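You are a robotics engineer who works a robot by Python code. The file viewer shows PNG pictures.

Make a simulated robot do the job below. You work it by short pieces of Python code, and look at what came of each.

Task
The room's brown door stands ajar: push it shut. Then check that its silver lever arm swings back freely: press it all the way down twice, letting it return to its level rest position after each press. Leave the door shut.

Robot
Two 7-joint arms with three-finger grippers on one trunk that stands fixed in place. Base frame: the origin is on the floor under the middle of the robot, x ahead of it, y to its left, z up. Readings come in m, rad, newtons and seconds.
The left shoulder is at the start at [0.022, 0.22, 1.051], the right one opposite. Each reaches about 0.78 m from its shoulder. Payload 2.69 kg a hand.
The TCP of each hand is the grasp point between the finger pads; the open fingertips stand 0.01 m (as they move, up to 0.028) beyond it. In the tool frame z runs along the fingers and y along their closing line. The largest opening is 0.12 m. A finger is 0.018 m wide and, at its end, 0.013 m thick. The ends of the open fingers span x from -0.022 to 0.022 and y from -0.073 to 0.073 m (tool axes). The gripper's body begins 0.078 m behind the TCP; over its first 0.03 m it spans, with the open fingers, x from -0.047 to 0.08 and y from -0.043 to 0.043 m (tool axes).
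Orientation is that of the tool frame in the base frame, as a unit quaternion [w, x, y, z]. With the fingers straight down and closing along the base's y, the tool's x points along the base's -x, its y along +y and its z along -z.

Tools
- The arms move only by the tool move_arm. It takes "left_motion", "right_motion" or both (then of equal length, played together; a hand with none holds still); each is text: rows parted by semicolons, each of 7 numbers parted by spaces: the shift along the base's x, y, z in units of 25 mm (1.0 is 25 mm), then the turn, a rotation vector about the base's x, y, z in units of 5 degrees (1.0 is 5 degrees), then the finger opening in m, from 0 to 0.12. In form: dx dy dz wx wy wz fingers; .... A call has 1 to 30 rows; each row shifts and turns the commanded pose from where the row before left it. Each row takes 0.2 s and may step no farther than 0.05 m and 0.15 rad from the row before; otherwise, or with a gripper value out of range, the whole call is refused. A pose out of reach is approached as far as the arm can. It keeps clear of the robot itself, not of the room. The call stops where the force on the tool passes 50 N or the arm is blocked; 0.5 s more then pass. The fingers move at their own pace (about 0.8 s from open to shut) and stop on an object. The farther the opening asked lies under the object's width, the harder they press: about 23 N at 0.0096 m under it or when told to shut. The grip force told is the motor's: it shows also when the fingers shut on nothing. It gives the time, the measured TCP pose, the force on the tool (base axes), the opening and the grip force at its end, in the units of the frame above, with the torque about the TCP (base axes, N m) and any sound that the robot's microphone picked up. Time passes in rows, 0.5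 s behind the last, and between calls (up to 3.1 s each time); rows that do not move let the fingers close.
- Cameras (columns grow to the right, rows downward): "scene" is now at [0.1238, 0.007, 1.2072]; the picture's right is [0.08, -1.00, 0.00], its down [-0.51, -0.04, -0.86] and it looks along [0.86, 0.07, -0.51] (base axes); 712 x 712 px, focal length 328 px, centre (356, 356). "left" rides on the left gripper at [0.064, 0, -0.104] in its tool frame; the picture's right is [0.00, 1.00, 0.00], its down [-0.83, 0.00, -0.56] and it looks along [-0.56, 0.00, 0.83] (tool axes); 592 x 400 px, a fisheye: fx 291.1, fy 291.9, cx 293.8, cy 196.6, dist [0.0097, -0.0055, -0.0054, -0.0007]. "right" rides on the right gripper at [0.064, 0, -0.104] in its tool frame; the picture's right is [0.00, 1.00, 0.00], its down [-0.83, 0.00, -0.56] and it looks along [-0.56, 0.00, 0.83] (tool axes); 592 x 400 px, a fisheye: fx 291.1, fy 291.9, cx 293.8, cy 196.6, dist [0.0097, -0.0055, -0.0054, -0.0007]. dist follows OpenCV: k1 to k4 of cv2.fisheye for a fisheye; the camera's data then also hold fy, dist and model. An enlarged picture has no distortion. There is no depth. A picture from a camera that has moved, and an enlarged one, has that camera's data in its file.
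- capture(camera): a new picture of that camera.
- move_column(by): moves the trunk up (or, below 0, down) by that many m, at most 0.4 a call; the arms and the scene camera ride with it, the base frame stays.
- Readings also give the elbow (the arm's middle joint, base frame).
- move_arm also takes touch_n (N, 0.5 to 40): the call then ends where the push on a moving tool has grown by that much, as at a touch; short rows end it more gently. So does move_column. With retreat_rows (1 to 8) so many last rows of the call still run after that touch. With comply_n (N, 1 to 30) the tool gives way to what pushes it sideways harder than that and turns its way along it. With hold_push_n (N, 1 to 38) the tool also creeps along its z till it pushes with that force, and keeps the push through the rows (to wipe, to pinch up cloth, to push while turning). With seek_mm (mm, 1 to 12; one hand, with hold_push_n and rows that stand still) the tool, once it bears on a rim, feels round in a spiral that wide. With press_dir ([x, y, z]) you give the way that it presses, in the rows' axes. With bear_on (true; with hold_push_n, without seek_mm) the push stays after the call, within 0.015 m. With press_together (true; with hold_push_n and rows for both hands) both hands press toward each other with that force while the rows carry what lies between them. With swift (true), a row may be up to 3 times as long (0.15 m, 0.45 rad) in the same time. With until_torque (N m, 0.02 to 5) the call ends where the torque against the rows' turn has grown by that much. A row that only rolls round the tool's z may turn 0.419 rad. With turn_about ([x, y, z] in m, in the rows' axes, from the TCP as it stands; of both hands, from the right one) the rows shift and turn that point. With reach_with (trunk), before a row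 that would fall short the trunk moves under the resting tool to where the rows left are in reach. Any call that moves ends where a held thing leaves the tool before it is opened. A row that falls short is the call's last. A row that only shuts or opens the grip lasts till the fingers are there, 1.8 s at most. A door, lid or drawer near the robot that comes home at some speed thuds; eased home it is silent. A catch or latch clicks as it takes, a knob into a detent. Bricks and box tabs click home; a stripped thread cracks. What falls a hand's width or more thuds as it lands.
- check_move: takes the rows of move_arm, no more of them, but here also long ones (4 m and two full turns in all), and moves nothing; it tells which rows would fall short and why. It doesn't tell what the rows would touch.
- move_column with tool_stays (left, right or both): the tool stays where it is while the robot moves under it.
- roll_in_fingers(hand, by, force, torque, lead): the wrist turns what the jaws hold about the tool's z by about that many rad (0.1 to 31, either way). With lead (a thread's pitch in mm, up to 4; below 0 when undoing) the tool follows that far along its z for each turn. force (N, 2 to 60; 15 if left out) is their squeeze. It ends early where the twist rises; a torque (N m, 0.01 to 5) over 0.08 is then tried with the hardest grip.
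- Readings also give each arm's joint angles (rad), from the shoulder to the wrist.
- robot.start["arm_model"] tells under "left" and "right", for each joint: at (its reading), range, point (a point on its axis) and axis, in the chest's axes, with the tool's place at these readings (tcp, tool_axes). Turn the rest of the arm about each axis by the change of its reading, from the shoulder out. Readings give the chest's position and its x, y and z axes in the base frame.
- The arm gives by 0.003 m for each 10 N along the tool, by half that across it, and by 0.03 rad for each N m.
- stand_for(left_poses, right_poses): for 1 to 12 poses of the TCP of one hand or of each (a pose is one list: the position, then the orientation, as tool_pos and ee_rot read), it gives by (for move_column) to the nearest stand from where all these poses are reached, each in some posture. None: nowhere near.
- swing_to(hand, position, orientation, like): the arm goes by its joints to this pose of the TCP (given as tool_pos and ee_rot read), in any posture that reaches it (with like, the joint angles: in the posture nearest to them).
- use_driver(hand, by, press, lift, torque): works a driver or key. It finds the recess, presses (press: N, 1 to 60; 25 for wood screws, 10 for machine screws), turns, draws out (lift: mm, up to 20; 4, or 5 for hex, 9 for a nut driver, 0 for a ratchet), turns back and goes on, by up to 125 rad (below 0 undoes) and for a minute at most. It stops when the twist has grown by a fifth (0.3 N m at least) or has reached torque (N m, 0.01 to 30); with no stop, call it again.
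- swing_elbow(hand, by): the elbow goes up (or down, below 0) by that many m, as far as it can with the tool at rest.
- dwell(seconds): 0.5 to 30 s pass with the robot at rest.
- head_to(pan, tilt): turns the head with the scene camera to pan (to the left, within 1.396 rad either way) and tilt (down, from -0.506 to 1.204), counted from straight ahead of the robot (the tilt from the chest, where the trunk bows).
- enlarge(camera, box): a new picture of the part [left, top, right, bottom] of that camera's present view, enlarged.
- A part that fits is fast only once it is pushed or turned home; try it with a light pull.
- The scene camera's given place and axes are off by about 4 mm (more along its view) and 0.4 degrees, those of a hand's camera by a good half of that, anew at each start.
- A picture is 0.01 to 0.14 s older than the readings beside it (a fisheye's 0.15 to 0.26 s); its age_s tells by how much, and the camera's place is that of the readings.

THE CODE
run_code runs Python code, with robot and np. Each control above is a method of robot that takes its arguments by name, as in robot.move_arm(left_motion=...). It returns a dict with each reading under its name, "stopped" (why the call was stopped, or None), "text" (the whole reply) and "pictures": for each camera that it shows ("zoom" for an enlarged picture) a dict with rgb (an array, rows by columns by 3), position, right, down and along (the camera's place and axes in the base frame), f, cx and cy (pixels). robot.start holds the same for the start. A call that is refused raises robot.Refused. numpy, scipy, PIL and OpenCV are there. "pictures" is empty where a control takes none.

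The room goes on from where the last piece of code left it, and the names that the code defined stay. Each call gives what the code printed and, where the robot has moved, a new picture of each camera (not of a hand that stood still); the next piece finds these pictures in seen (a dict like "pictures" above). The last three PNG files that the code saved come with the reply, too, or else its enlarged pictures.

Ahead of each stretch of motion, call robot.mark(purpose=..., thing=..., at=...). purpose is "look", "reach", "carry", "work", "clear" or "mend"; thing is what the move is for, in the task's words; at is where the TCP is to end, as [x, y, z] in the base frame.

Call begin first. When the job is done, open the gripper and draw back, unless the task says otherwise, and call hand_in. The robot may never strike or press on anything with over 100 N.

Request:
begin()

```text
The code runs in /workdir/runs/start0.
time: 0.0
left_tool_pos: [0.3421, 0.2195, 1.1832]
left_ee_rot: [0.001, 0.0, 1.0, 0.0]
left_wrist_force: [-0.6, -0.3, 0.7]
left_ft_torque: [0.0, -0.06, 0.0]
left_width: 0.1201
left_grip_force: 0.0
left_joint angles: [2.96, 0.564, 1.042, 1.328, -0.719, -1.967, 0.681]
left_elbow: [0.1457, 0.3552, 1.2771]
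right_tool_pos: [0.3315, -0.0891, 1.1699]
right_ee_rot: [-0.001, 0.0, 1.0, -0.001]
right_wrist_force: [-0.8, 0.2, 0.9]
right_ft_torque: [-0.01, 0.0, 0.0]
right_width: 0.1202
right_grip_force: 0.1
right_joint angles: [2.96, 0.278, 1.056, 1.321, -0.524, -1.799, 0.867]
right_elbow: [0.1529, -0.275, 1.3066]
trunk travel left (down, up): [-0.413, 0.025]
chest position: [0.0038, -0.0011, 1.0558]
chest axes: [[0.9688, 0.0, -0.248], [0.0, 1.0, 0.0], [0.248, 0.0, 0.9688]]
head pan, tilt: [0.077, 0.538]
at 0 s; pictures: scene, right, left
```

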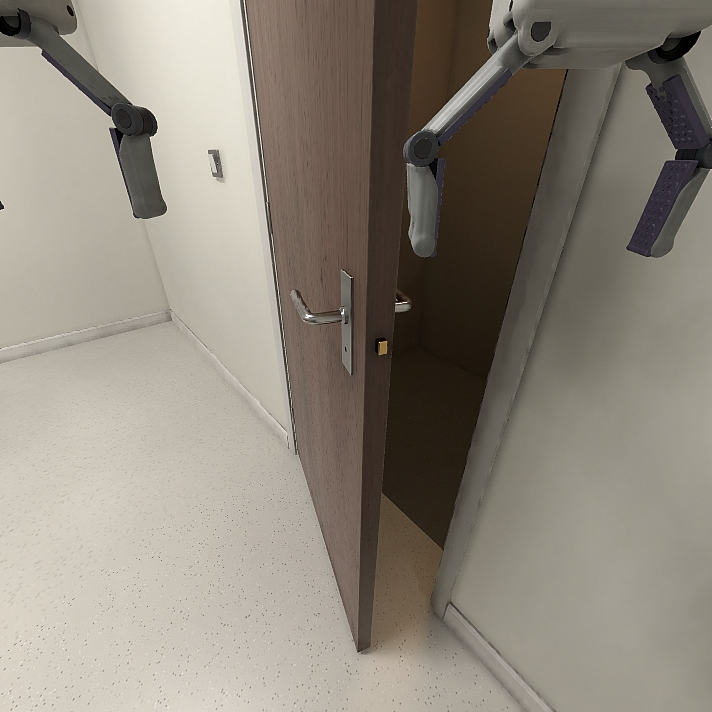

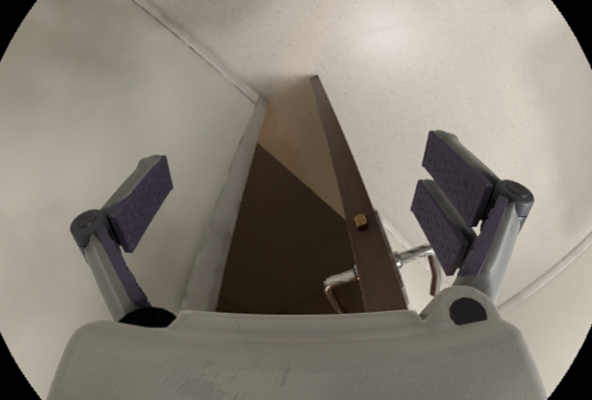

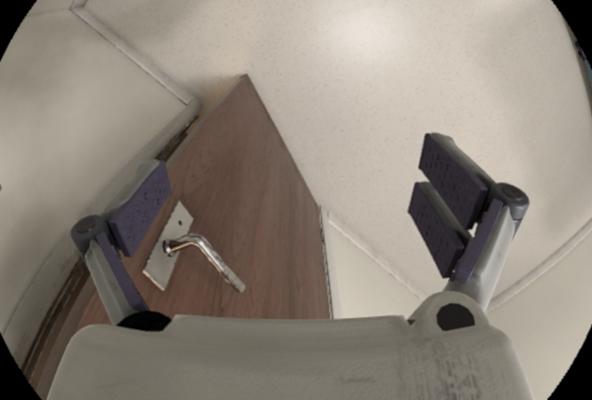

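```python
import numpy as np, cv2
from PIL import Image
s=robot.start
print(s.keys())
for k,v in s['pictures'].items():
    print(k,{a:(b if a!='rgb' else b.shape) for a,b in v.items()})
print(s['arm_model'])
P0=s['pictures']
z1=robot.enlarge(camera='scene',box=[270,240,430,400])
z2=robot.enlarge(camera='scene',box=[320,500,520,700])
z3=robot.enlarge(camera='scene',box=[230,380,350,500])
print({a:(b if a!='rgb' else b.shape) for a,b in z1['pictures']['zoom'].items()})
```

```text
dict_keys(['stopped', 'text', 'time', 'left_tool_pos', 'left_ee_rot', 'left_wrist_force', 'left_ft_torque', 'left_width', 'left_grip_force', 'left_joint angles', 'left_elbow', 'right_tool_pos', 'right_ee_rot', 'right_wrist_force', 'right_ft_torque', 'right_width', 'right_grip_force', 'right_joint angles', 'right_elbow', 'trunk travel left (down, up)', 'chest position', 'chest axes', 'head pan, tilt', 'pictures', 'arm_model'])
scene {'position': array([0.1238, 0.007 , 1.2072]), 'right': array([ 0.0763, -0.9971,  0.    ]), 'down': array([-0.5101, -0.039 , -0.8592]), 'along': array([ 0.8567,  0.0656, -0.5116]), 'f': 328.2, 'cx': 356.0, 'cy': 356.0, 'age_s': 0.084, 'rgb': (712, 712, 3)}
right {'position': array([ 0.2676, -0.0896,  1.2744]), 'right': array([-0.0049,  1.    , -0.0013]), 'down': array([0.8306, 0.0047, 0.557 ]), 'along': array([ 0.557 ,  0.0016, -0.8306]), 'f': 291.1, 'cx': 293.8, 'cy': 196.6, 'fy': 291.9, 'dist': array([ 0.0097, -0.0055, -0.0054, -0.0007]), 'model': 'fisheye', 'age_s': 0.227, 'rgb': (400, 592, 3)}
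left {'position': array([0.2774, 0.2199, 1.2866]), 'right': array([3.8e-03, 1.0e+00, 6.0e-04]), 'down': array([ 0.8302, -0.0035,  0.5574]), 'along': array([ 0.5574, -0.0017, -0.8302]), 'f': 291.1, 'cx': 293.8, 'cy': 196.6, 'fy': 291.9, 'dist': array([ 0.0097, -0.0055, -0.0054, -0.0007]), 'model': 'fisheye', 'age_s': 0.201, 'rgb': (400, 592, 3)}
{'left': {'at': [2.96008, 0.56444, 1.04249, 1.32854, -0.7182, -1.96611, 0.6805], 'range': [[-1.15192, 2.96706], [-0.40143, 2.56563], [-2.56563, 2.56563], [0.03491, 2.51327], [-2.86234, 2.86234], [-2.00713, 2.00713], [-3.00197, 3.00197]], 'point': [[0.02, 0.1542, 0.0], [0.02, 0.2202, 0.0], [0.0333, 0.2669, 0.0726], [0.0808, 0.3553, 0.2523], [0.1326, 0.3251, 0.3201], [0.2421, 0.2191, 0.4211], [0.2558, 0.2191, 0.3678]], 'axis': [[0.0, -1.0, 0.0], [-0.9836, 0.0, 0.1806], [-0.1526, -0.5349, -0.831], [0.8008, 0.4259, -0.4212], [-0.5989, 0.58, -0.5522], [-0.6089, -0.7777, -0.1563], [-0.2493, 0.0005, 0.9684]], 'slides': [False, False, False, False, False, False, False], 'tcp': [0.297, 0.219, 0.2076], 'tool_axes': [[-0.9684, -0.0007, -0.2493], [-0.0005, 1.0, -0.0006], [0.2493, -0.0005, -0.9684]]}, 'right': {'at': [2.96008, 0.27821, 1.0561, 1.32087, -0.52395, -1.79926, 0.8676], 'range': [[-1.15192, 2.96706], [-0.40143, 2.56563], [-2.56563, 2.56563], [0.03491, 2.51327], [-2.86234, 2.86234], [-2.00713, 2.00713], [-3.00197, 3.00197]], 'point': [[0.02, -0.1542, 0.0], [0.02, -0.2202, 0.0], [0.0352, -0.2442, 0.0826], [0.0855, -0.2765, 0.2795], [0.1342, -0.226, 0.3368], [0.2355, -0.0902, 0.4054], [0.2491, -0.0902, 0.3521]], 'axis': [[0.0, -1.0, 0.0], [0.9836, 0.0, -0.1806], [0.1736, -0.2746, 0.9457], [-0.8317, 0.4734, 0.2902], [0.5539, 0.743, 0.3756], [0.739, -0.6466, 0.1892], [0.2481, 0.0001, -0.9687]], 'slides': [False, False, False, False, False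, False, False], 'tcp': [0.2901, -0.0902, 0.1919], 'tool_axes': [[-0.9687, -0.0001, -0.2481], [-0.0001, 1.0, 0.0], [0.2481, 0.0001, -0.9687]]}}
{'position': array([0.1238, 0.007 , 1.2072]), 'right': array([ 0.0763, -0.9971,  0.    ]), 'down': array([-0.5101, -0.039 , -0.8592]), 'along': array([ 0.8567,  0.0656, -0.5116]), 'f': 1460.5, 'cx': 382.7, 'cy': 516.2, 'age_s': 0.084, 'rgb': (712, 712, 3)}
at 0 s; pictures: 002_zoom.png, 003_zoom.png, 004_zoom.png
```

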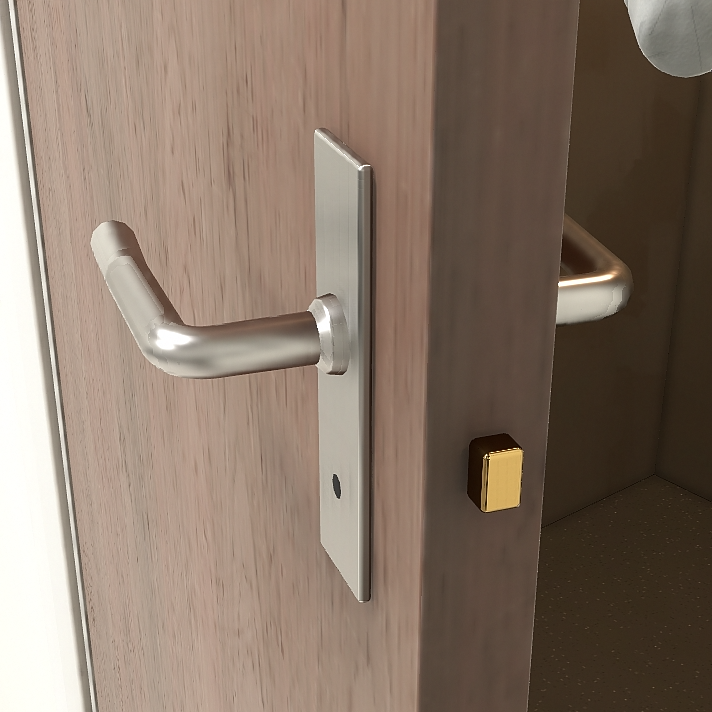

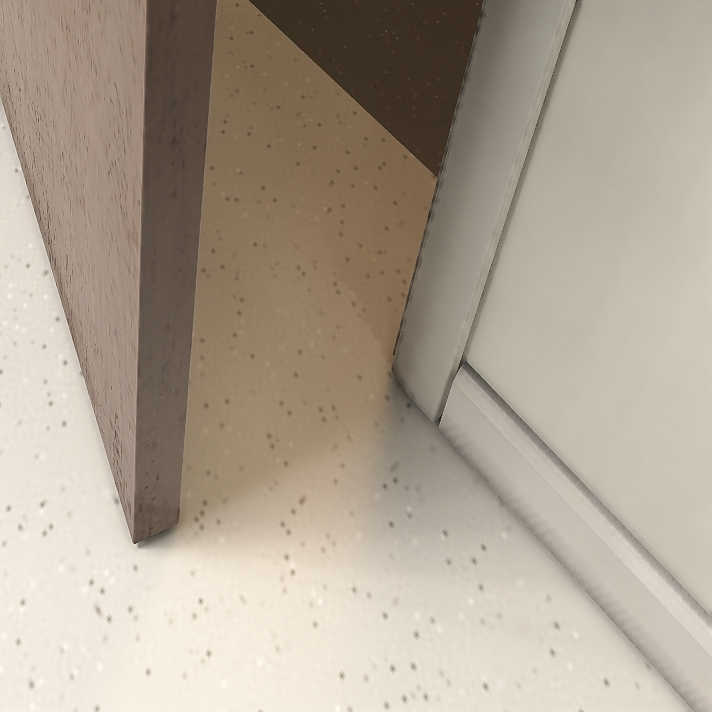

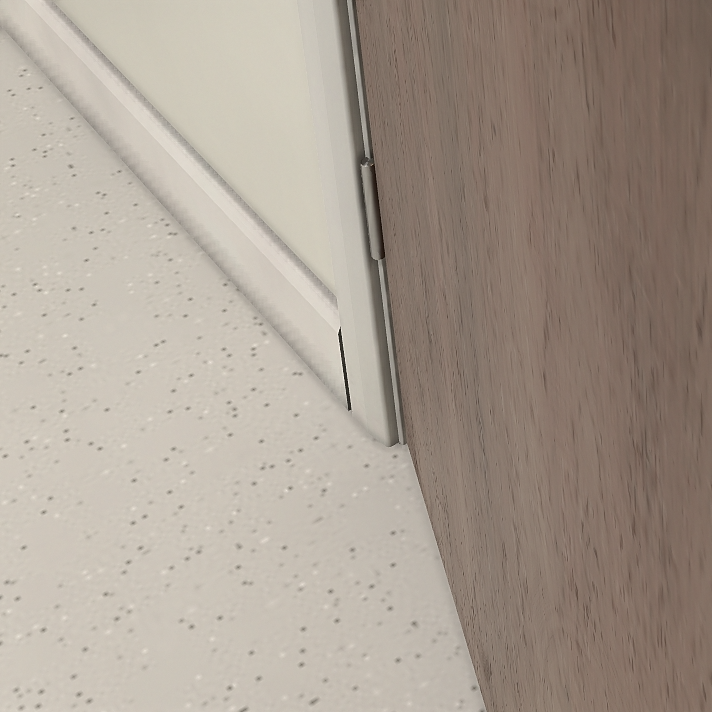

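```python
def ray(p,u,v):
    if p.get('model')=='fisheye':
        K=np.array([[p['f'],0,p['cx']],[0,p['fy'],p['cy']],[0,0,1.]])
        a=(u-p['cx'])/p['f']; b=(v-p['cy'])/p['fy']
        td=np.hypot(a,b); t=td; k=p['dist']
        for i in range(30):
            t=td/(1+k[0]*t**2+k[1]*t**4+k[2]*t**6+k[3]*t**8)
        d=np.sin(t)*(a/td*p['right']+b/td*p['down'])+np.cos(t)*p['along']
    else:
        d=(u-p['cx'])/p['f']*p['right']+(v-p['cy'])/p.get('fy',p['f'])*p['down']+p['along']
    return np.array(p['position']),d/np.linalg.norm(d)
def onz(p,u,v,z=0):
    o,d=ray(p,u,v); return o+d*(z-o[2])/d[2]
def tri(*rs):
    A=np.zeros((3,3));b=np.zeros(3)
    for o,d in rs:
        M=np.eye(3)-np.outer(d,d);A+=M;b+=M@o
    x=np.linalg.solve(A,b)
    return x,[round(float(np.linalg.norm(np.cross(x-o,d))),4) for o,d in rs]
def proj(p,X):
    X=np.asarray(X)-p['position'];x,y,z=X@p['right'],X@p['down'],X@p['along']
    if p.get('model')=='fisheye':
        r=np.hypot(x,y);t=np.arctan2(r,z);k=p['dist'];td=t*(1+k[0]*t**2+k[1]*t**4+k[2]*t**6+k[3]*t**8)
        return np.array([p['cx']+p['f']*td*x/r,p['cy']+p['fy']*td*y/r])
    return np.array([p['cx']+p['f']*x/z,p['cy']+p.get('fy',p['f'])*y/z])
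np.set_printoptions(precision=4,suppress=True)
Z1,Z2,Z3=[z['pictures']['zoom'] for z in (z1,z2,z3)]
S=P0['scene']
print('door foot front',onz(Z2,135,543,0.008),'back',onz(Z2,179,522,0.008))
print('door bottom edge',onz(Z2,0,100,0.008),onz(Z3,485,711,0.008),onz(Z3,407,447,0.008))
print('casing R',onz(Z2,393,372),onz(Z2,435,424))
print('skirting R',onz(Z2,441,430),onz(Z2,688,711))
print('casing L',onz(Z3,352,413),onz(Z3,389,446),onz(Z3,402,444))
print('skirting L',onz(Z3,348,410),onz(Z3,0,25), onz(S,171,321))
for n in('left','right'):
    im=Image.fromarray(P0[n]['rgb']); 
Image.fromarray(P0['left']['rgb']).crop((120,170,280,320)).resize((960,900),Image.BICUBIC).save('l.png')
Image.fromarray(P0['right']['rgb']).crop((300,180,460,330)).resize((960,900),Image.BICUBIC).save('r.png')
```

```text
door foot front [0.4928 0.0299 0.008 ] back [ 0.5086 -0.0046  0.008 ]
door bottom edge [0.8478 0.1996 0.008 ] [0.9648 0.2541 0.008 ] [1.1945 0.3616 0.008 ]
casing R [ 0.6305 -0.1903  0.    ] [ 0.5943 -0.2218  0.    ]
skirting R [ 0.5904 -0.2263  0.    ] [ 0.4309 -0.3804  0.    ]
casing L [1.2338 0.4171 0.    ] [1.2015 0.3787 0.    ] [1.2044 0.3687 0.    ]
skirting L [1.2367 0.4212 0.    ] [1.7395 0.9247 0.    ] [2.6191 1.8231 0.    ]
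at 0 s; pictures: l.png, r.png
```

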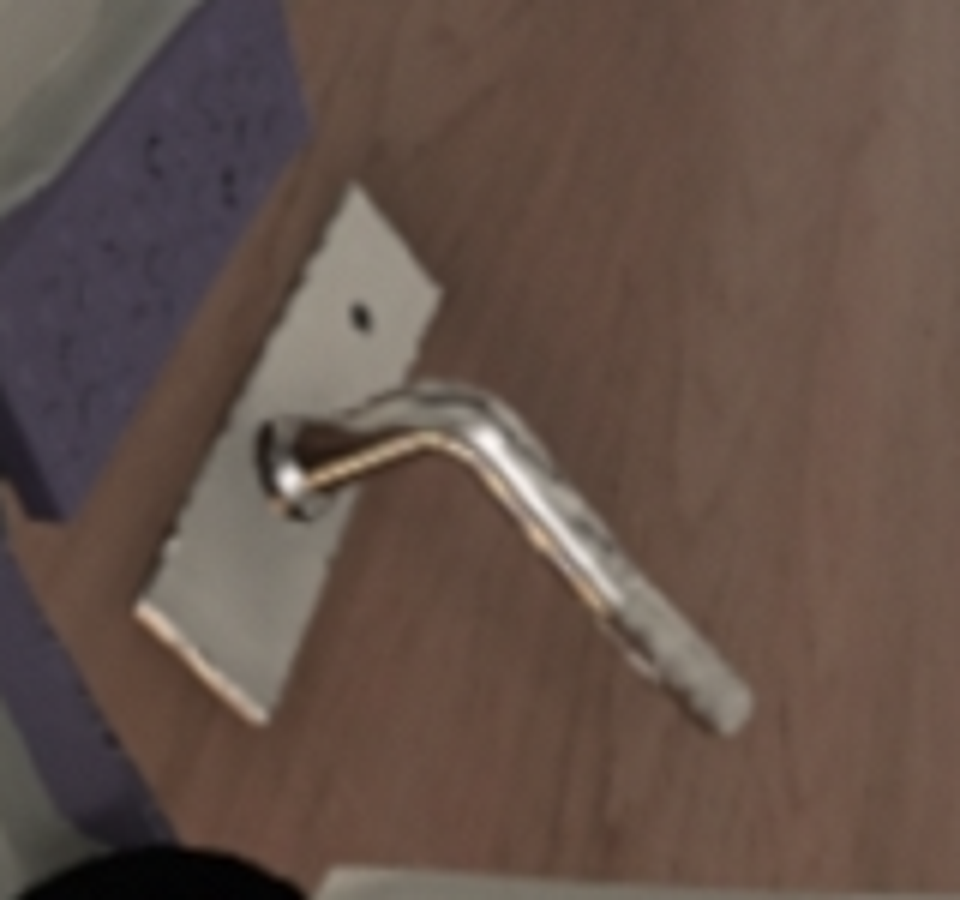

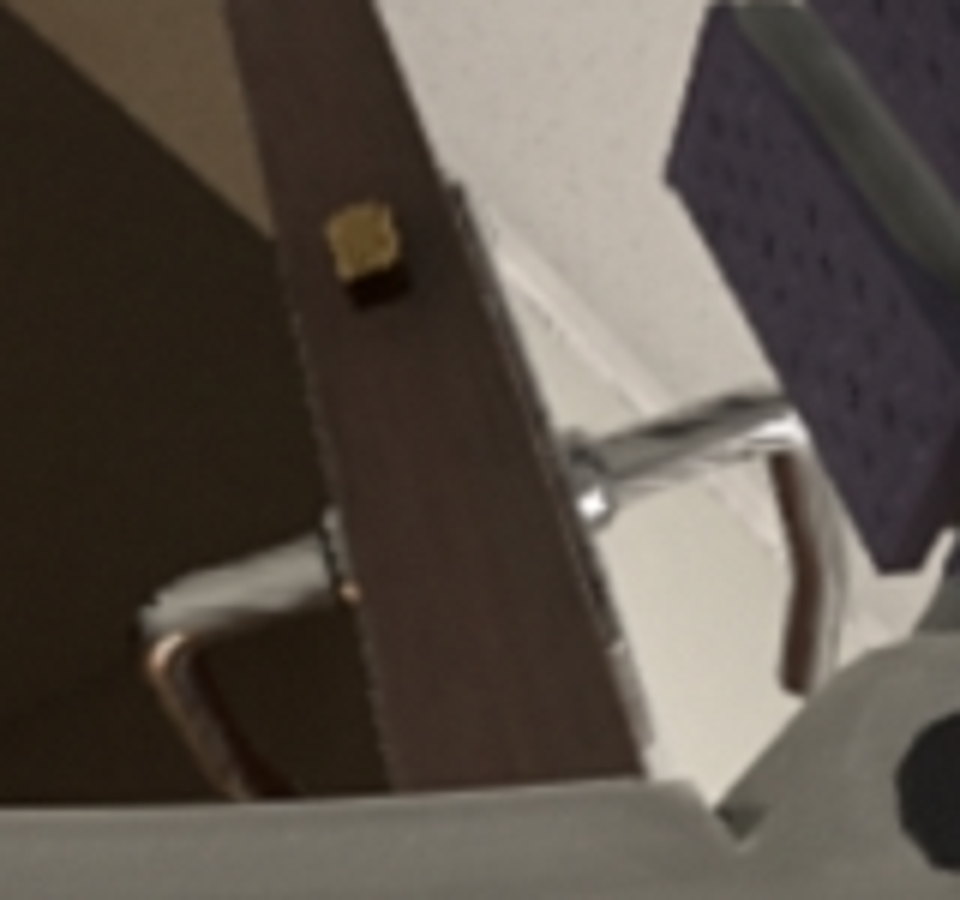

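```python
zl=robot.enlarge(camera='left',box=[120,170,280,320])['pictures']['zoom']
zr=robot.enlarge(camera='right',box=[300,180,460,330])['pictures']['zoom']
for z in (zl,zr): print({a:(b if a!='rgb' else b.shape) for a,b in z.items()})
```

```text
{'position': array([0.2774, 0.2199, 1.2866]), 'right': array([0.0038, 1.    , 0.0006]), 'down': array([ 0.8302, -0.0035,  0.5574]), 'along': array([ 0.5574, -0.0017, -0.8302]), 'f': 867.8, 'cx': 632.9, 'cy': 116.7, 'age_s': 0.201, 'rgb': (592, 592, 3)}
{'position': array([ 0.2676, -0.0896,  1.2744]), 'right': array([-0.0049,  1.    , -0.0013]), 'down': array([0.8306, 0.0047, 0.557 ]), 'along': array([ 0.557 ,  0.0016, -0.8306]), 'f': 875.8, 'cx': -19.0, 'cy': 79.2, 'age_s': 0.227, 'rgb': (592, 592, 3)}
at 0 s; pictures: 005_zoom.png, 006_zoom.png
```

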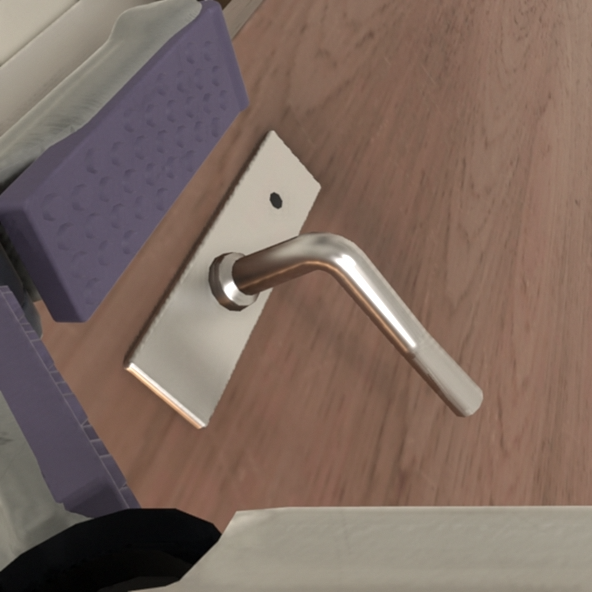

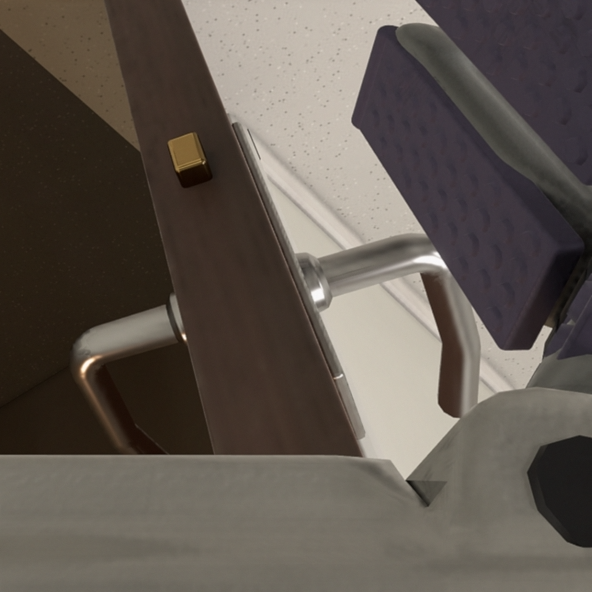

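```python
pts={
'keyhole':[(Z1,336.5,486),(zl,276,200.5)],
'plate top near':[(Z1,362,166),(zl,127,365)],
'plate top far':[(Z1,316,130),(zl,203,427)],
'plate bot near':[(Z1,360,601),(zl,273,131)],
'plate bot far':[(Z1,321,541),(zl,321,186)],
'neck base':[(Z1,318,338),(zl,243,275),(zr,322,277)],
'bend':[(Z1,168,349),(zl,335,251),(zr,432,252)],
'kink':[(Z1,121,270),(zl,420,346),(zr,461,345)],
'tip':[(Z1,110,238),(zl,470,404),(zr,456,408)],
'latch':[(Z1,502,480),(zr,186,152)],
'doorfoot':[(Z2,135,543),(P0['left'],245.5,73.5),(P0['right'],317,74.5)],
'hingefoot':[(Z3,407,447),(P0['left'],318,206)],
'casingR':[(Z2,393,372),(P0['right'],266,98)],
}
T={}
for k,v in pts.items():
    T[k],e=tri(*[ray(*a) for a in v]);print(k,T[k],e)
```

```text
keyhole [0.5338 0.0533 0.9732] [0.0002, 0.0002]
plate top near [0.5168 0.0429 1.0842] [0.0002, 0.0002]
plate top far [0.5513 0.0597 1.084 ] [0.0002, 0.0002]
plate bot near [0.5175 0.0444 0.9399] [0.0003, 0.0003]
plate bot far [0.5509 0.0611 0.9412] [0.0, 0.0]
neck base [0.5359 0.0553 1.0214] [0.0042, 0.0009, 0.0037]
bend [0.5212 0.0976 1.0223] [0.0057, 0.0007, 0.0051]
kink [0.5754 0.1249 1.025 ] [0.0057, 0.0006, 0.0053]
tip [0.6257 0.1408 1.0182] [0.0056, 0.0018, 0.0046]
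latch [ 0.489  -0.0028  1.    ] [0.0043, 0.0043]
doorfoot [0.4852 0.0169 0.0326] [0.0125, 0.0038, 0.0096]
hingefoot [1.1626 0.3469 0.0497] [0.0051, 0.0051]
casingR [ 0.5702 -0.185   0.1282] [0.017, 0.017]
at 0 s; pictures: none, as the robot has not moved
```

```python
zr2=robot.enlarge(camera='right',box=[230,45,340,155])['pictures']['zoom']
zl2=robot.enlarge(camera='left',box=[165,40,275,150])['pictures']['zoom']
zl3=robot.enlarge(camera='left',box=[280,170,380,270])['pictures']['zoom']
```

```text
at 0 s; pictures: 007_zoom.png, 008_zoom.png, 009_zoom.png
```

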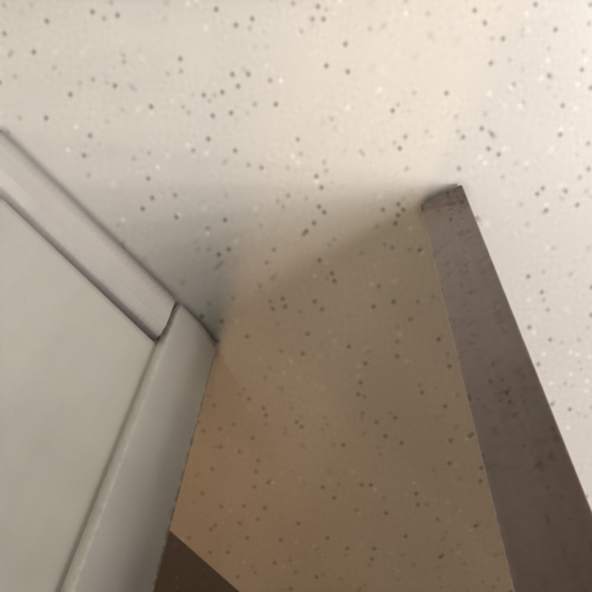

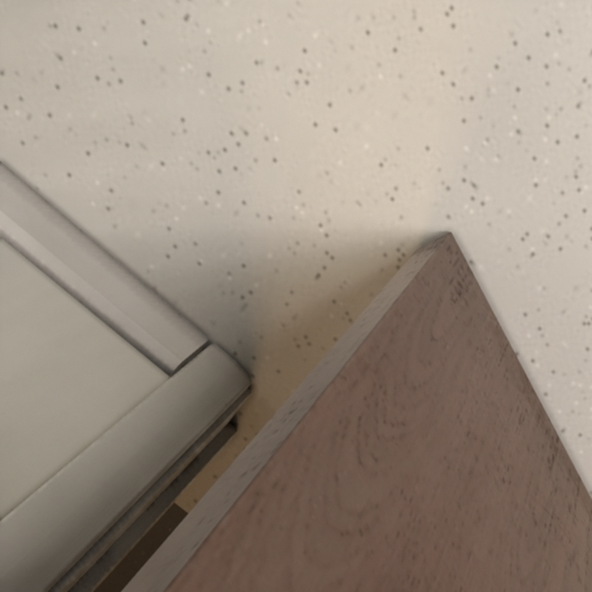

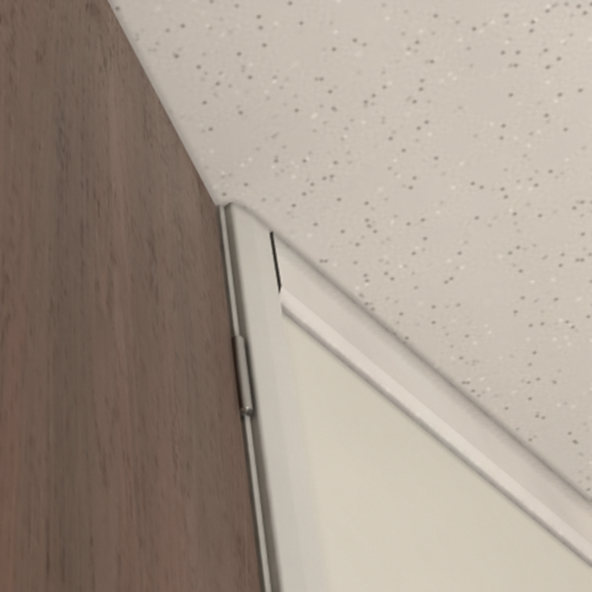

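```python
Z4=robot.enlarge(camera='scene',box=[440,200,620,380])['pictures']['zoom']
Z5=robot.enlarge(camera='scene',box=[380,0,712,332])['pictures']['zoom']
Z6=robot.enlarge(camera='scene',box=[0,0,300,300])['pictures']['zoom']
```

```text
at 0 s; pictures: 010_zoom.png, 011_zoom.png, 012_zoom.png
```

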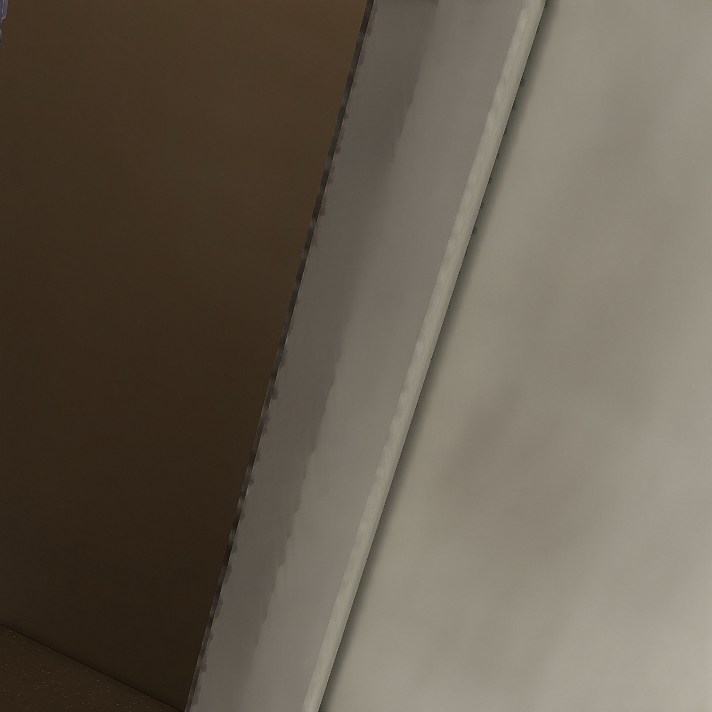

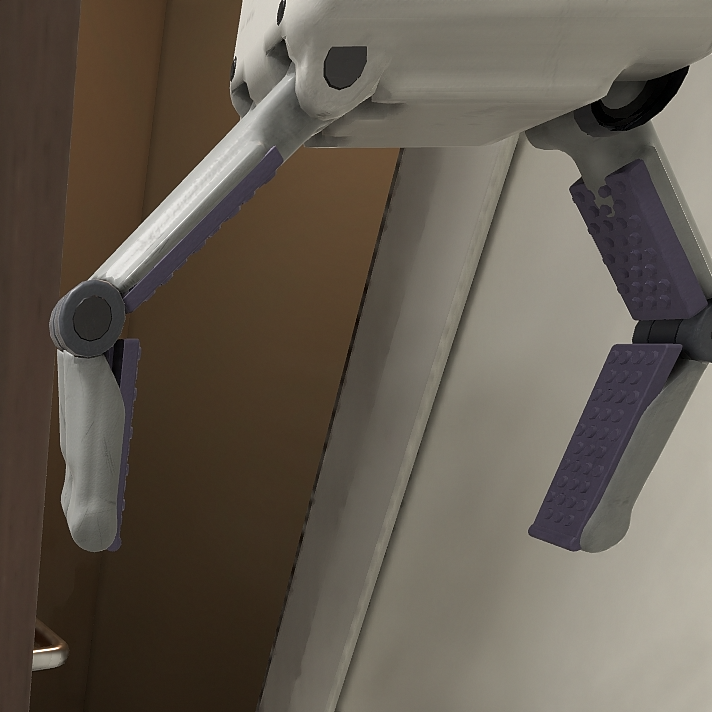

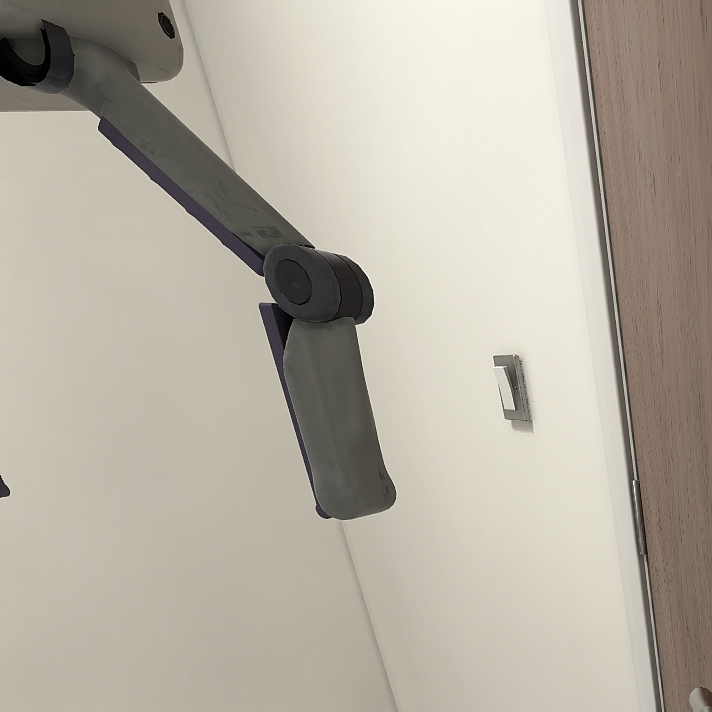

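```python
from scipy.optimize import least_squares
from scipy.spatial.transform import Rotation as Rot, Slerp
cam={id(z):0 for z in (S,Z1,Z2,Z3,Z4,Z5,Z6)}
cam.update({id(z):1 for z in (P0['left'],zl,zl2,zl3)});cam.update({id(z):2 for z in (P0['right'],zr,zr2)})
obs={k:v for k,v in pts.items() if k not in('doorfoot','hingefoot','casingR')}
obs['doorfoot']=[(Z2,135,543),(zl2,450,232),(zr2,462,185)]
obs['doorfootb']=[(Z2,179,522),(zl2,416,252),(zr2,421,205)]
obs['skirtR']=[(Z2,439,426),(zl2,210,342),(zr2,176,303)]
obs['skirtRtop']=[(Z2,464,361),(zl2,171,375),(zr2,157,341)]
obs['casR']=[(Z2,393,372),(zl2,251,380),(zr2,215,344)]
obs['skirtL']=[(Z3,349,410),(zl3,272,232)]
obs['hingetop']=[(Z3,367,161),(zl3,247,412)]
obs['hingebot']=[(Z3,378,259),(zl3,238,337)]
obs['hingefoot']=[(Z3,407,445),(zl3,218,205)]
floor=['skirtR','casR','skirtL']
names=list(obs)
def adj(p,c):
    q=dict(p);R=Rot.from_rotvec(c[3:]).as_matrix()
    q['position']=p['position']+c[:3]
    for a in('right','down','along'):q[a]=R@p[a]
    return q
def res(x):
    C=x[:18].reshape(3,6);X=x[18:].reshape(-1,3);r=[]
    for i,n in enumerate(names):
        for p,u,v in obs[n]:
            sg=5 if n in('neck base','bend','kink','tip') else 1.5
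            r+=list((proj(adj(p,C[cam[id(p)]]),X[i])-[u,v])/sg)
        if n in floor:r.append(X[i,2]/0.002)
    for j,s_ in enumerate((1,.6,.6)):
        r+=list(C[j,:3]/(.004*s_))+list(C[j,3:]/(.007*s_))
    return np.array(r)
x0=np.r_[np.zeros(18),np.concatenate([tri(*[ray(*a) for a in obs[n]])[0] for n in names])]
f=least_squares(res,x0);C=f.x[:18].reshape(3,6);print(C,f.cost)
B=dict(zip(names,f.x[18:].reshape(-1,3)))
for n in names:print(n,B[n])
d=B['skirtL']-B['skirtR'];print('wall',np.degrees(np.arctan2(d[1],d[0])))
d=B['hingefoot']-B['doorfoot'];print('door',np.degrees(np.arctan2(d[1],d[0])),np.linalg.norm(d))
```

```text
[[-0.0002 -0.0036 -0.0029 -0.0074  0.0008 -0.0007]
 [ 0.0003 -0.0004  0.0005 -0.      0.0015 -0.0005]
 [-0.0002  0.0017  0.0007  0.002  -0.0007  0.0004]] 4.442113632416501
keyhole [0.54   0.0485 0.9657]
plate top near [0.5222 0.0384 1.0792]
plate top far [0.5578 0.0554 1.0787]
plate bot near [0.5233 0.0393 0.9317]
plate bot far [0.5578 0.0562 0.9328]
neck base [0.536  0.0539 1.0204]
bend [0.5214 0.0964 1.0212]
kink [0.5757 0.1236 1.0238]
tip [0.6261 0.1398 1.0169]
latch [ 0.4862 -0.0046  1.0009]
doorfoot [0.4876 0.0172 0.0175]
doorfootb [ 0.505  -0.0173  0.013 ]
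skirtR [ 0.5917 -0.2377 -0.0002]
skirtRtop [ 0.5964 -0.2434  0.1057]
casR [ 0.629  -0.2034 -0.0002]
skirtL [1.2291 0.404  0.0003]
hingetop [1.1886 0.3514 0.2987]
hingebot [1.188  0.3517 0.2058]
hingefoot [ 1.197   0.3493 -0.0001]
wall 45.1905763139157
door 25.091143499198406 0.7834654385579686
at 0 s; pictures: none, as the robot has not moved
```

```python
H=np.array([1.188,0.3515,0]);A0=25.1;A1=45.2
def dframe(a):
    a=np.radians(a);return np.array([-np.cos(a),-np.sin(a),0]),np.array([-np.sin(a),np.cos(a),0])
def dpt(a,r,n,z):
    e,nn=dframe(a);return H+e*r+nn*(n-0.005)+np.array([0,0,z])
def dco(a,X):
    e,nn=dframe(a);X=np.asarray(X)-H;return np.array([X@e,X@nn+0.005,X[2]])
def ori(yaw,pitch=0):
    y=np.radians(yaw);p=np.radians(pitch)
    z=np.array([np.cos(y)*np.cos(p),np.sin(y)*np.cos(p),np.sin(p)]);yy=np.array([-np.sin(y),np.cos(y),0])
    return Rot.from_matrix(np.c_[np.cross(yy,z),yy,z])
def q2R(q):return Rot.from_quat([q[1],q[2],q[3],q[0]])
def R2q(R):q=R.as_quat();return [q[3],q[0],q[1],q[2]]
def rows(p0,R0,poses,w=0.0):
    out=[]
    for p,R in poses:
        d=(p-p0)/0.025;r=np.degrees((R*R0.inv()).as_rotvec())/5
        out.append(' '.join('%.4f'%v for v in [*d,*r,w]));p0,R0=p,R
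    return '; '.join(out)
for n in ('neck base','bend','kink','tip','plate top near','plate top far','doorfoot'):print(n,dco(A0,B[n]))
print('casing',dco(A1,B['casR']),dco(A1,B['skirtR']),dco(A1,B['skirtL']))
p0=np.array(s['left_tool_pos']);R0=q2R(s['left_ee_rot'])
RP=0.65;ZP=1.078
p1=dpt(A0,RP,0.058,ZP);R1=ori(-54)
N=20;sl=Slerp([0,1],Rot.concatenate([R0,R1]))
def ease(t):return 0.5-0.5*np.cos(np.pi*t)
app=[(p0+(p1-p0)*ease(i/N),sl(ease(i/N))) for i in range(1,N+1)]
ext=[(dpt(A0,RP,0.028,ZP),R1),(dpt(35,RP,0.028,ZP),ori(-44)),(dpt(A1,RP,0.028,ZP),ori(-34)),(dpt(A1,RP,0.013,ZP),ori(-34)),(dpt(A1,0.635,0.053,1.06),ori(-34)),(dpt(A1,0.655,0.053,0.98),ori(-34))]
print([e[0] for e in ext])
print(robot.check_move(left_motion=rows(p0,R0,app+ext))['text'])
print(robot.stand_for(left_poses=[list(p)+R2q(R) for p,R in ext])['text'])
```

```text
neck base [0.7167 0.0121 1.0204]
bend [0.7119 0.0568 1.0212]
kink [0.6511 0.0584 1.0238]
tip [0.5986 0.0517 1.0169]
plate top near [0.7357 0.0039 1.0792]
plate top far [0.6963 0.0042 1.0787]
doorfoot [ 0.7761 -0.0006  0.0175]
casing [ 0.7876  0.0106 -0.0002] [ 0.8383  0.013  -0.0002] [-0.0662  0.0128  0.0003]
[array([0.5896, 0.0966, 1.078 ]), array([ 0.6424, -0.0025,  1.078 ]), array([ 0.7137, -0.0935,  1.078 ]), array([ 0.7243, -0.1041,  1.078 ]), array([ 0.7065, -0.0653,  1.06  ]), array([ 0.6924, -0.0794,  0.98  ])]
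every row is in reach
by: None
at 0 s; pictures: scene
```

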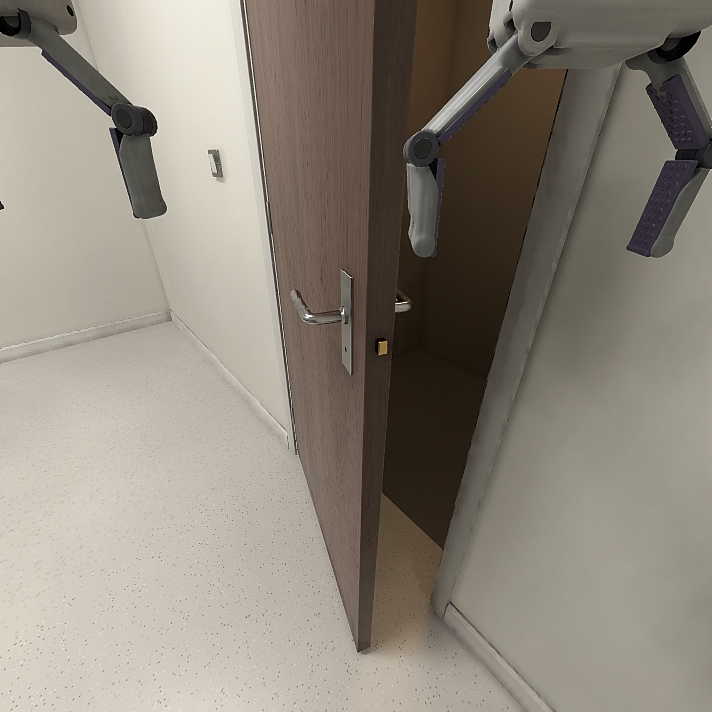

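```python
for p,R in ext:
    print(p,robot.stand_for(left_poses=[list(p)+R2q(R)])['text'],np.linalg.norm(p-0.2204*R.as_matrix()[:,2]-[0.022,0.22,1.051]))
for n in (0.0,-0.01,-0.02,-0.04):
    print(n,robot.check_move(left_motion=rows(p0,R0,app+ext[:3]+[(dpt(A1,RP,n,ZP),ori(-34))]))['text'])
```

```text
[0.5896 0.0966 1.078 ] by: 0.0 0.4423280175034991
[ 0.6424 -0.0025  1.078 ] by: -0.1 0.46777900432159203
[ 0.7137 -0.0935  1.078 ] by: -0.1 0.5440209874373377
[ 0.7243 -0.1041  1.078 ] by: None 0.5577095605027934
[ 0.7065 -0.0653  1.06  ] by: -0.1 0.5273604386317577
[ 0.6924 -0.0794  0.98  ] by: -0.1 0.5233779745808793
0.0 left hand would fall short: row 24 (row 24: the arm is stretched; short by 0.007 m and 0.0 rad; the last pose is in reach with the trunk moved by -0.05 m; with reach_with the robot looks for a place from which the rows are in reach)
-0.01 left hand would fall short: row 24 (row 24: the arm is stretched; short by 0.017 m and 0.0 rad; the last pose is in reach with the trunk moved by -0.05 m; with reach_with the robot looks for a place from which the rows are in reach)
-0.02 left hand would fall short: row 24 (row 24: the arm is stretched; short by 0.03 m and 0.0 rad; no clear posture reaches the last pose from here; with reach_with the robot looks for a place from which the rows are in reach)
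-0.04 left hand would fall short: row 24 (row 24: the arm is stretched; short by 0.046 m and 0.0 rad; no clear posture reaches the last pose from here; with reach_with the robot looks for a place from which the rows are in reach)
at 0 s; pictures: scene
```

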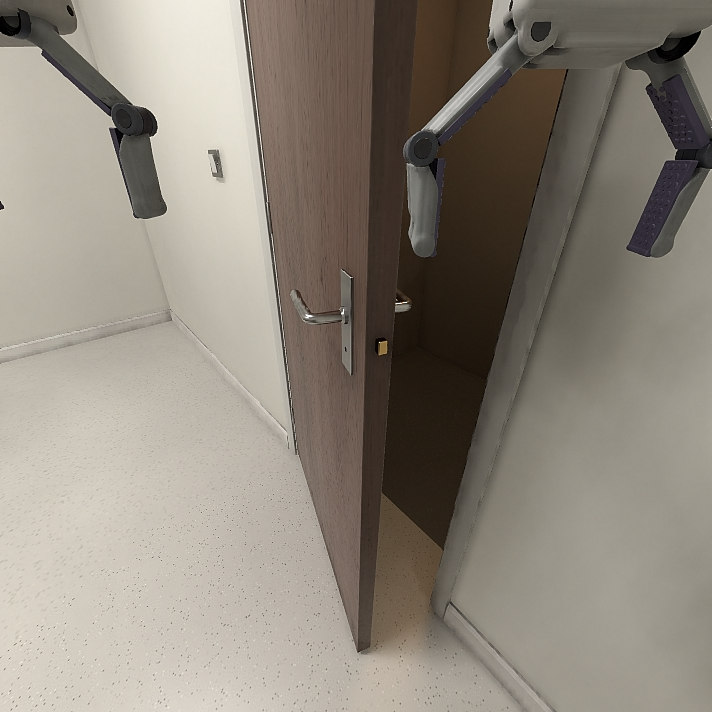

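```python
for RP,ZP,y1 in ((0.70,1.115,-33),(0.72,1.118,-35),(0.67,1.078,-30)):
    p1=dpt(A0,RP,0.058,ZP);R1=ori(y1-19)
    sl=Slerp([0,1],Rot.concatenate([R0,R1]))
    app=[(p0+(p1-p0)*ease(i/N),sl(ease(i/N))) for i in range(1,N+1)]
    for n in (0.01,0.0,-0.01):
        ext=[(dpt(A0,RP,0.028,ZP),R1),(dpt(35,RP,0.028,ZP),ori(y1-10)),(dpt(A1,RP,0.028,ZP),ori(y1)),(dpt(A1,RP,n,ZP),ori(y1)),(dpt(A1,0.635,0.05,1.06),ori(y1)),(dpt(A1,0.655,0.05,0.97),ori(y1))]
        print(RP,n,robot.check_move(left_motion=rows(p0,R0,app+ext))['text'])
```

```text
0.7 0.01 every row is in reach
0.7 0.0 every row is in reach
0.7 -0.01 every row is in reach
0.72 0.01 every row is in reach
0.72 0.0 every row is in reach
0.72 -0.01 every row is in reach
0.67 0.01 every row is in reach
0.67 0.0 every row is in reach
0.67 -0.01 left hand would fall short: row 24 (row 24: the arm is stretched; short by 0.007 m and 0.0 rad; another posture of the arm reaches the last pose; with reach_with the robot looks for a place from which the rows are in reach)
at 0 s; pictures: scene
```

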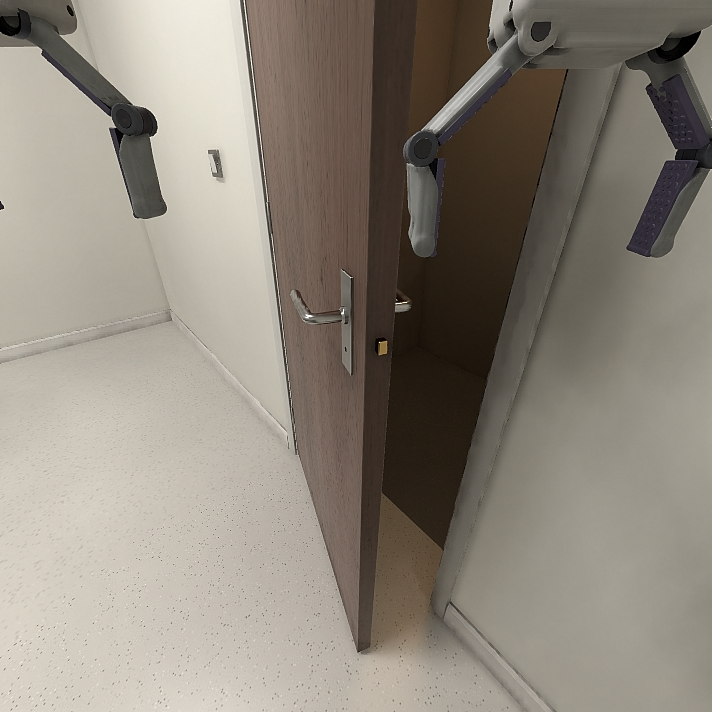

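```python
RP,ZP,Y1=0.70,1.115,-34
p1=dpt(A0,RP,0.056,ZP);R1=ori(Y1-19)
sl=Slerp([0,1],Rot.concatenate([R0,R1]))
app=[(p0+(p1-p0)*ease(i/N),sl(ease(i/N))) for i in range(1,N+1)]
robot.mark(purpose='reach',thing='brown door',at=[float(v) for v in p1])
r=robot.move_arm(left_motion=rows(p0,R0,app,0.0))
print(p1,R2q(R1));print(r['text'])
```

```text
[0.5325 0.1007 1.115 ] [np.float64(0.6328141558056457), np.float64(0.31550949940055356), np.float64(0.6328141558056457), np.float64(-0.31550949940055356)]
time: 4.5
left_tool_pos: [0.5334, 0.1014, 1.1158]
left_ee_rot: [0.632, 0.316, 0.634, -0.314]
left_wrist_force: [-0.5, 0.3, -0.7]
left_ft_torque: [0.02, -0.04, 0.03]
left_width: 0.0
left_grip_force: 17.8
left_joint angles: [1.857, 1.009, 1.751, 1.833, -1.07, -0.218, -0.421]
left_elbow: [0.2042, 0.4529, 1.0621]
right_tool_pos: [0.3314, -0.0891, 1.17]
right_ee_rot: [-0.001, 0.0, 1.0, -0.001]
right_wrist_force: [0.4, 0.0, -0.5]
right_ft_torque: [0.0, -0.02, -0.03]
right_width: 0.1202
right_grip_force: 0.1
right_joint angles: [2.964, 0.278, 1.058, 1.319, -0.524, -1.801, 0.867]
right_elbow: [0.1565, -0.2787, 1.3073]
left joints allow a turn about the tool's z of: [2.793, -5.411]
trunk travel left (down, up): [-0.413, 0.025]
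chest position: [0.0041, -0.0011, 1.0553]
chest axes: [[0.9682, 0.0, -0.2501], [0.0, 1.0, 0.0], [0.2501, 0.0, 0.9682]]
head pan, tilt: [0.077, 0.538]
at 4 s; pictures: scene, left
```

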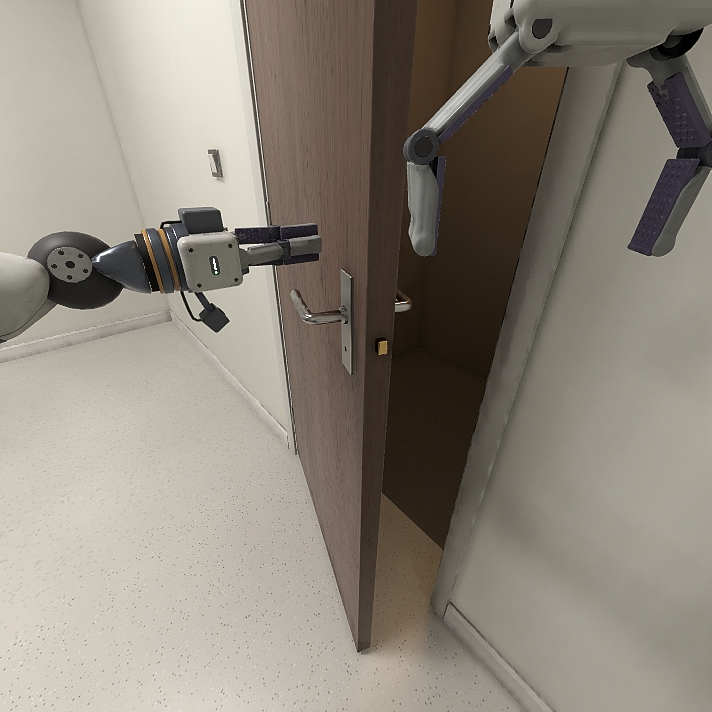

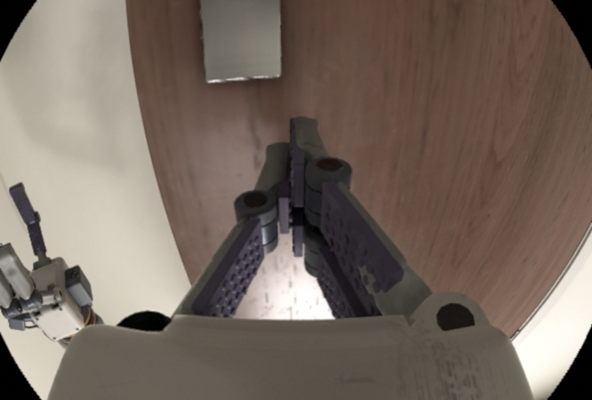

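```python
Za=robot.enlarge(camera='scene',box=[250,205,380,335])['pictures']['zoom']
za=robot.enlarge(camera='left',box=[185,30,345,190])['pictures']['zoom']
pc,Rc=p1.copy(),R1
tp=np.array(r['left_tool_pos']);tR=q2R(r['left_ee_rot'])
for zz in (0,0.02,0.028):
    print(zz,[ (proj(Za,tp+tR.apply([x,0,zz])),proj(za,tp+tR.apply([x,0,zz]))) for x in (-0.022,0.022)])
for n in ('plate top near','plate top far'):print(n,proj(za,B[n]),proj(za,T[n]))
```

```text
0 [(array([291.9925, 124.2775]), array([420.8169, 709.6402])), (array([306.9011, 326.4817]), array([422.8313, 427.2873]))]
0.02 [(array([374.0886, 116.1374]), array([418.9831, 631.5565])), (array([384.3156, 314.3221]), array([420.3717, 371.3563]))]
0.028 [(array([405.8682, 112.9864]), array([418.3586, 604.9651])), (array([414.3354, 309.6069]), array([419.5613, 352.9268]))]
plate top near [108.4021 227.0758] [ 91.3139 272.3042]
plate top far [365.4217 212.3786] [347.9829 257.9144]
at 4 s; pictures: 039_zoom.png, 040_zoom.png
```

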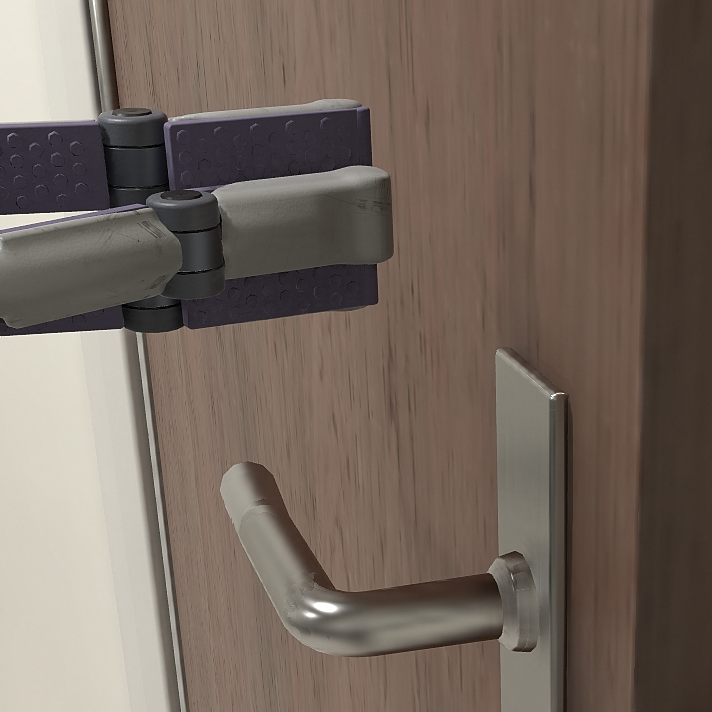

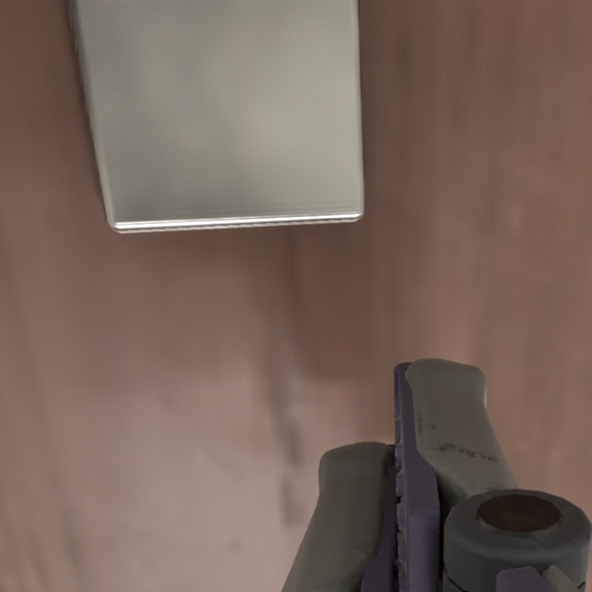

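```python
def pushpose(sd):
    # sd: path length from the pre-contact pose
    g=0.056-0.021
    if sd<g:return dpt(A0,RP,0.056-sd,ZP),R1
    a=A0+np.degrees((sd-g)/RP)
    return dpt(a,RP,0.021,ZP),ori(Y1-19+19*min(1,(a-A0)/(A1-A0)))
v=np.array([6,9,8,6,5,5,5,6,8,10]+[11]*14+[10,9,8,6,5,4],float)
Ltot=0.035+RP*np.radians(41.8-A0);sd=np.cumsum(v)/v.sum()*Ltot
ps=[pushpose(x) for x in sd]
robot.mark(purpose='work',thing='brown door',at=[float(x) for x in ps[-1][0]])
r=robot.move_arm(left_motion=rows(pc,Rc,ps,0.0));print(ps[-1][0]);print(r['text'])
pc,Rc=ps[-1]
```

```text
[ 0.6555 -0.1031  1.115 ]
time: 10.8
left_tool_pos: [0.6562, -0.1047, 1.1149]
left_ee_rot: [0.669, 0.225, 0.67, -0.228]
left_wrist_force: [-0.6, -0.5, -0.7]
left_ft_torque: [-0.02, 0.0, 0.03]
left_width: 0.0
left_grip_force: 18.7
left_joint angles: [2.379, -0.012, 0.784, 1.157, -0.365, 0.367, -0.298]
left_elbow: [0.2792, 0.197, 1.1873]
right_tool_pos: [0.3315, -0.0891, 1.1699]
right_ee_rot: [-0.001, 0.0, 1.0, -0.001]
right_wrist_force: [0.2, -0.4, 0.0]
right_ft_torque: [-0.03, -0.03, -0.03]
right_width: 0.1202
right_grip_force: 0.0
right_joint angles: [2.964, 0.278, 1.056, 1.319, -0.524, -1.801, 0.867]
right_elbow: [0.1556, -0.2769, 1.3042]
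left joints allow a turn about the tool's z of: [1.571, -5.934]
trunk travel left (down, up): [-0.413, 0.025]
chest position: [0.0043, -0.0012, 1.0553]
chest axes: [[0.9682, 0.0, -0.2503], [0.0, 1.0, 0.0001], [0.2503, -0.0001, 0.9682]]
head pan, tilt: [0.077, 0.538]
at 11 s; pictures: scene, left
```

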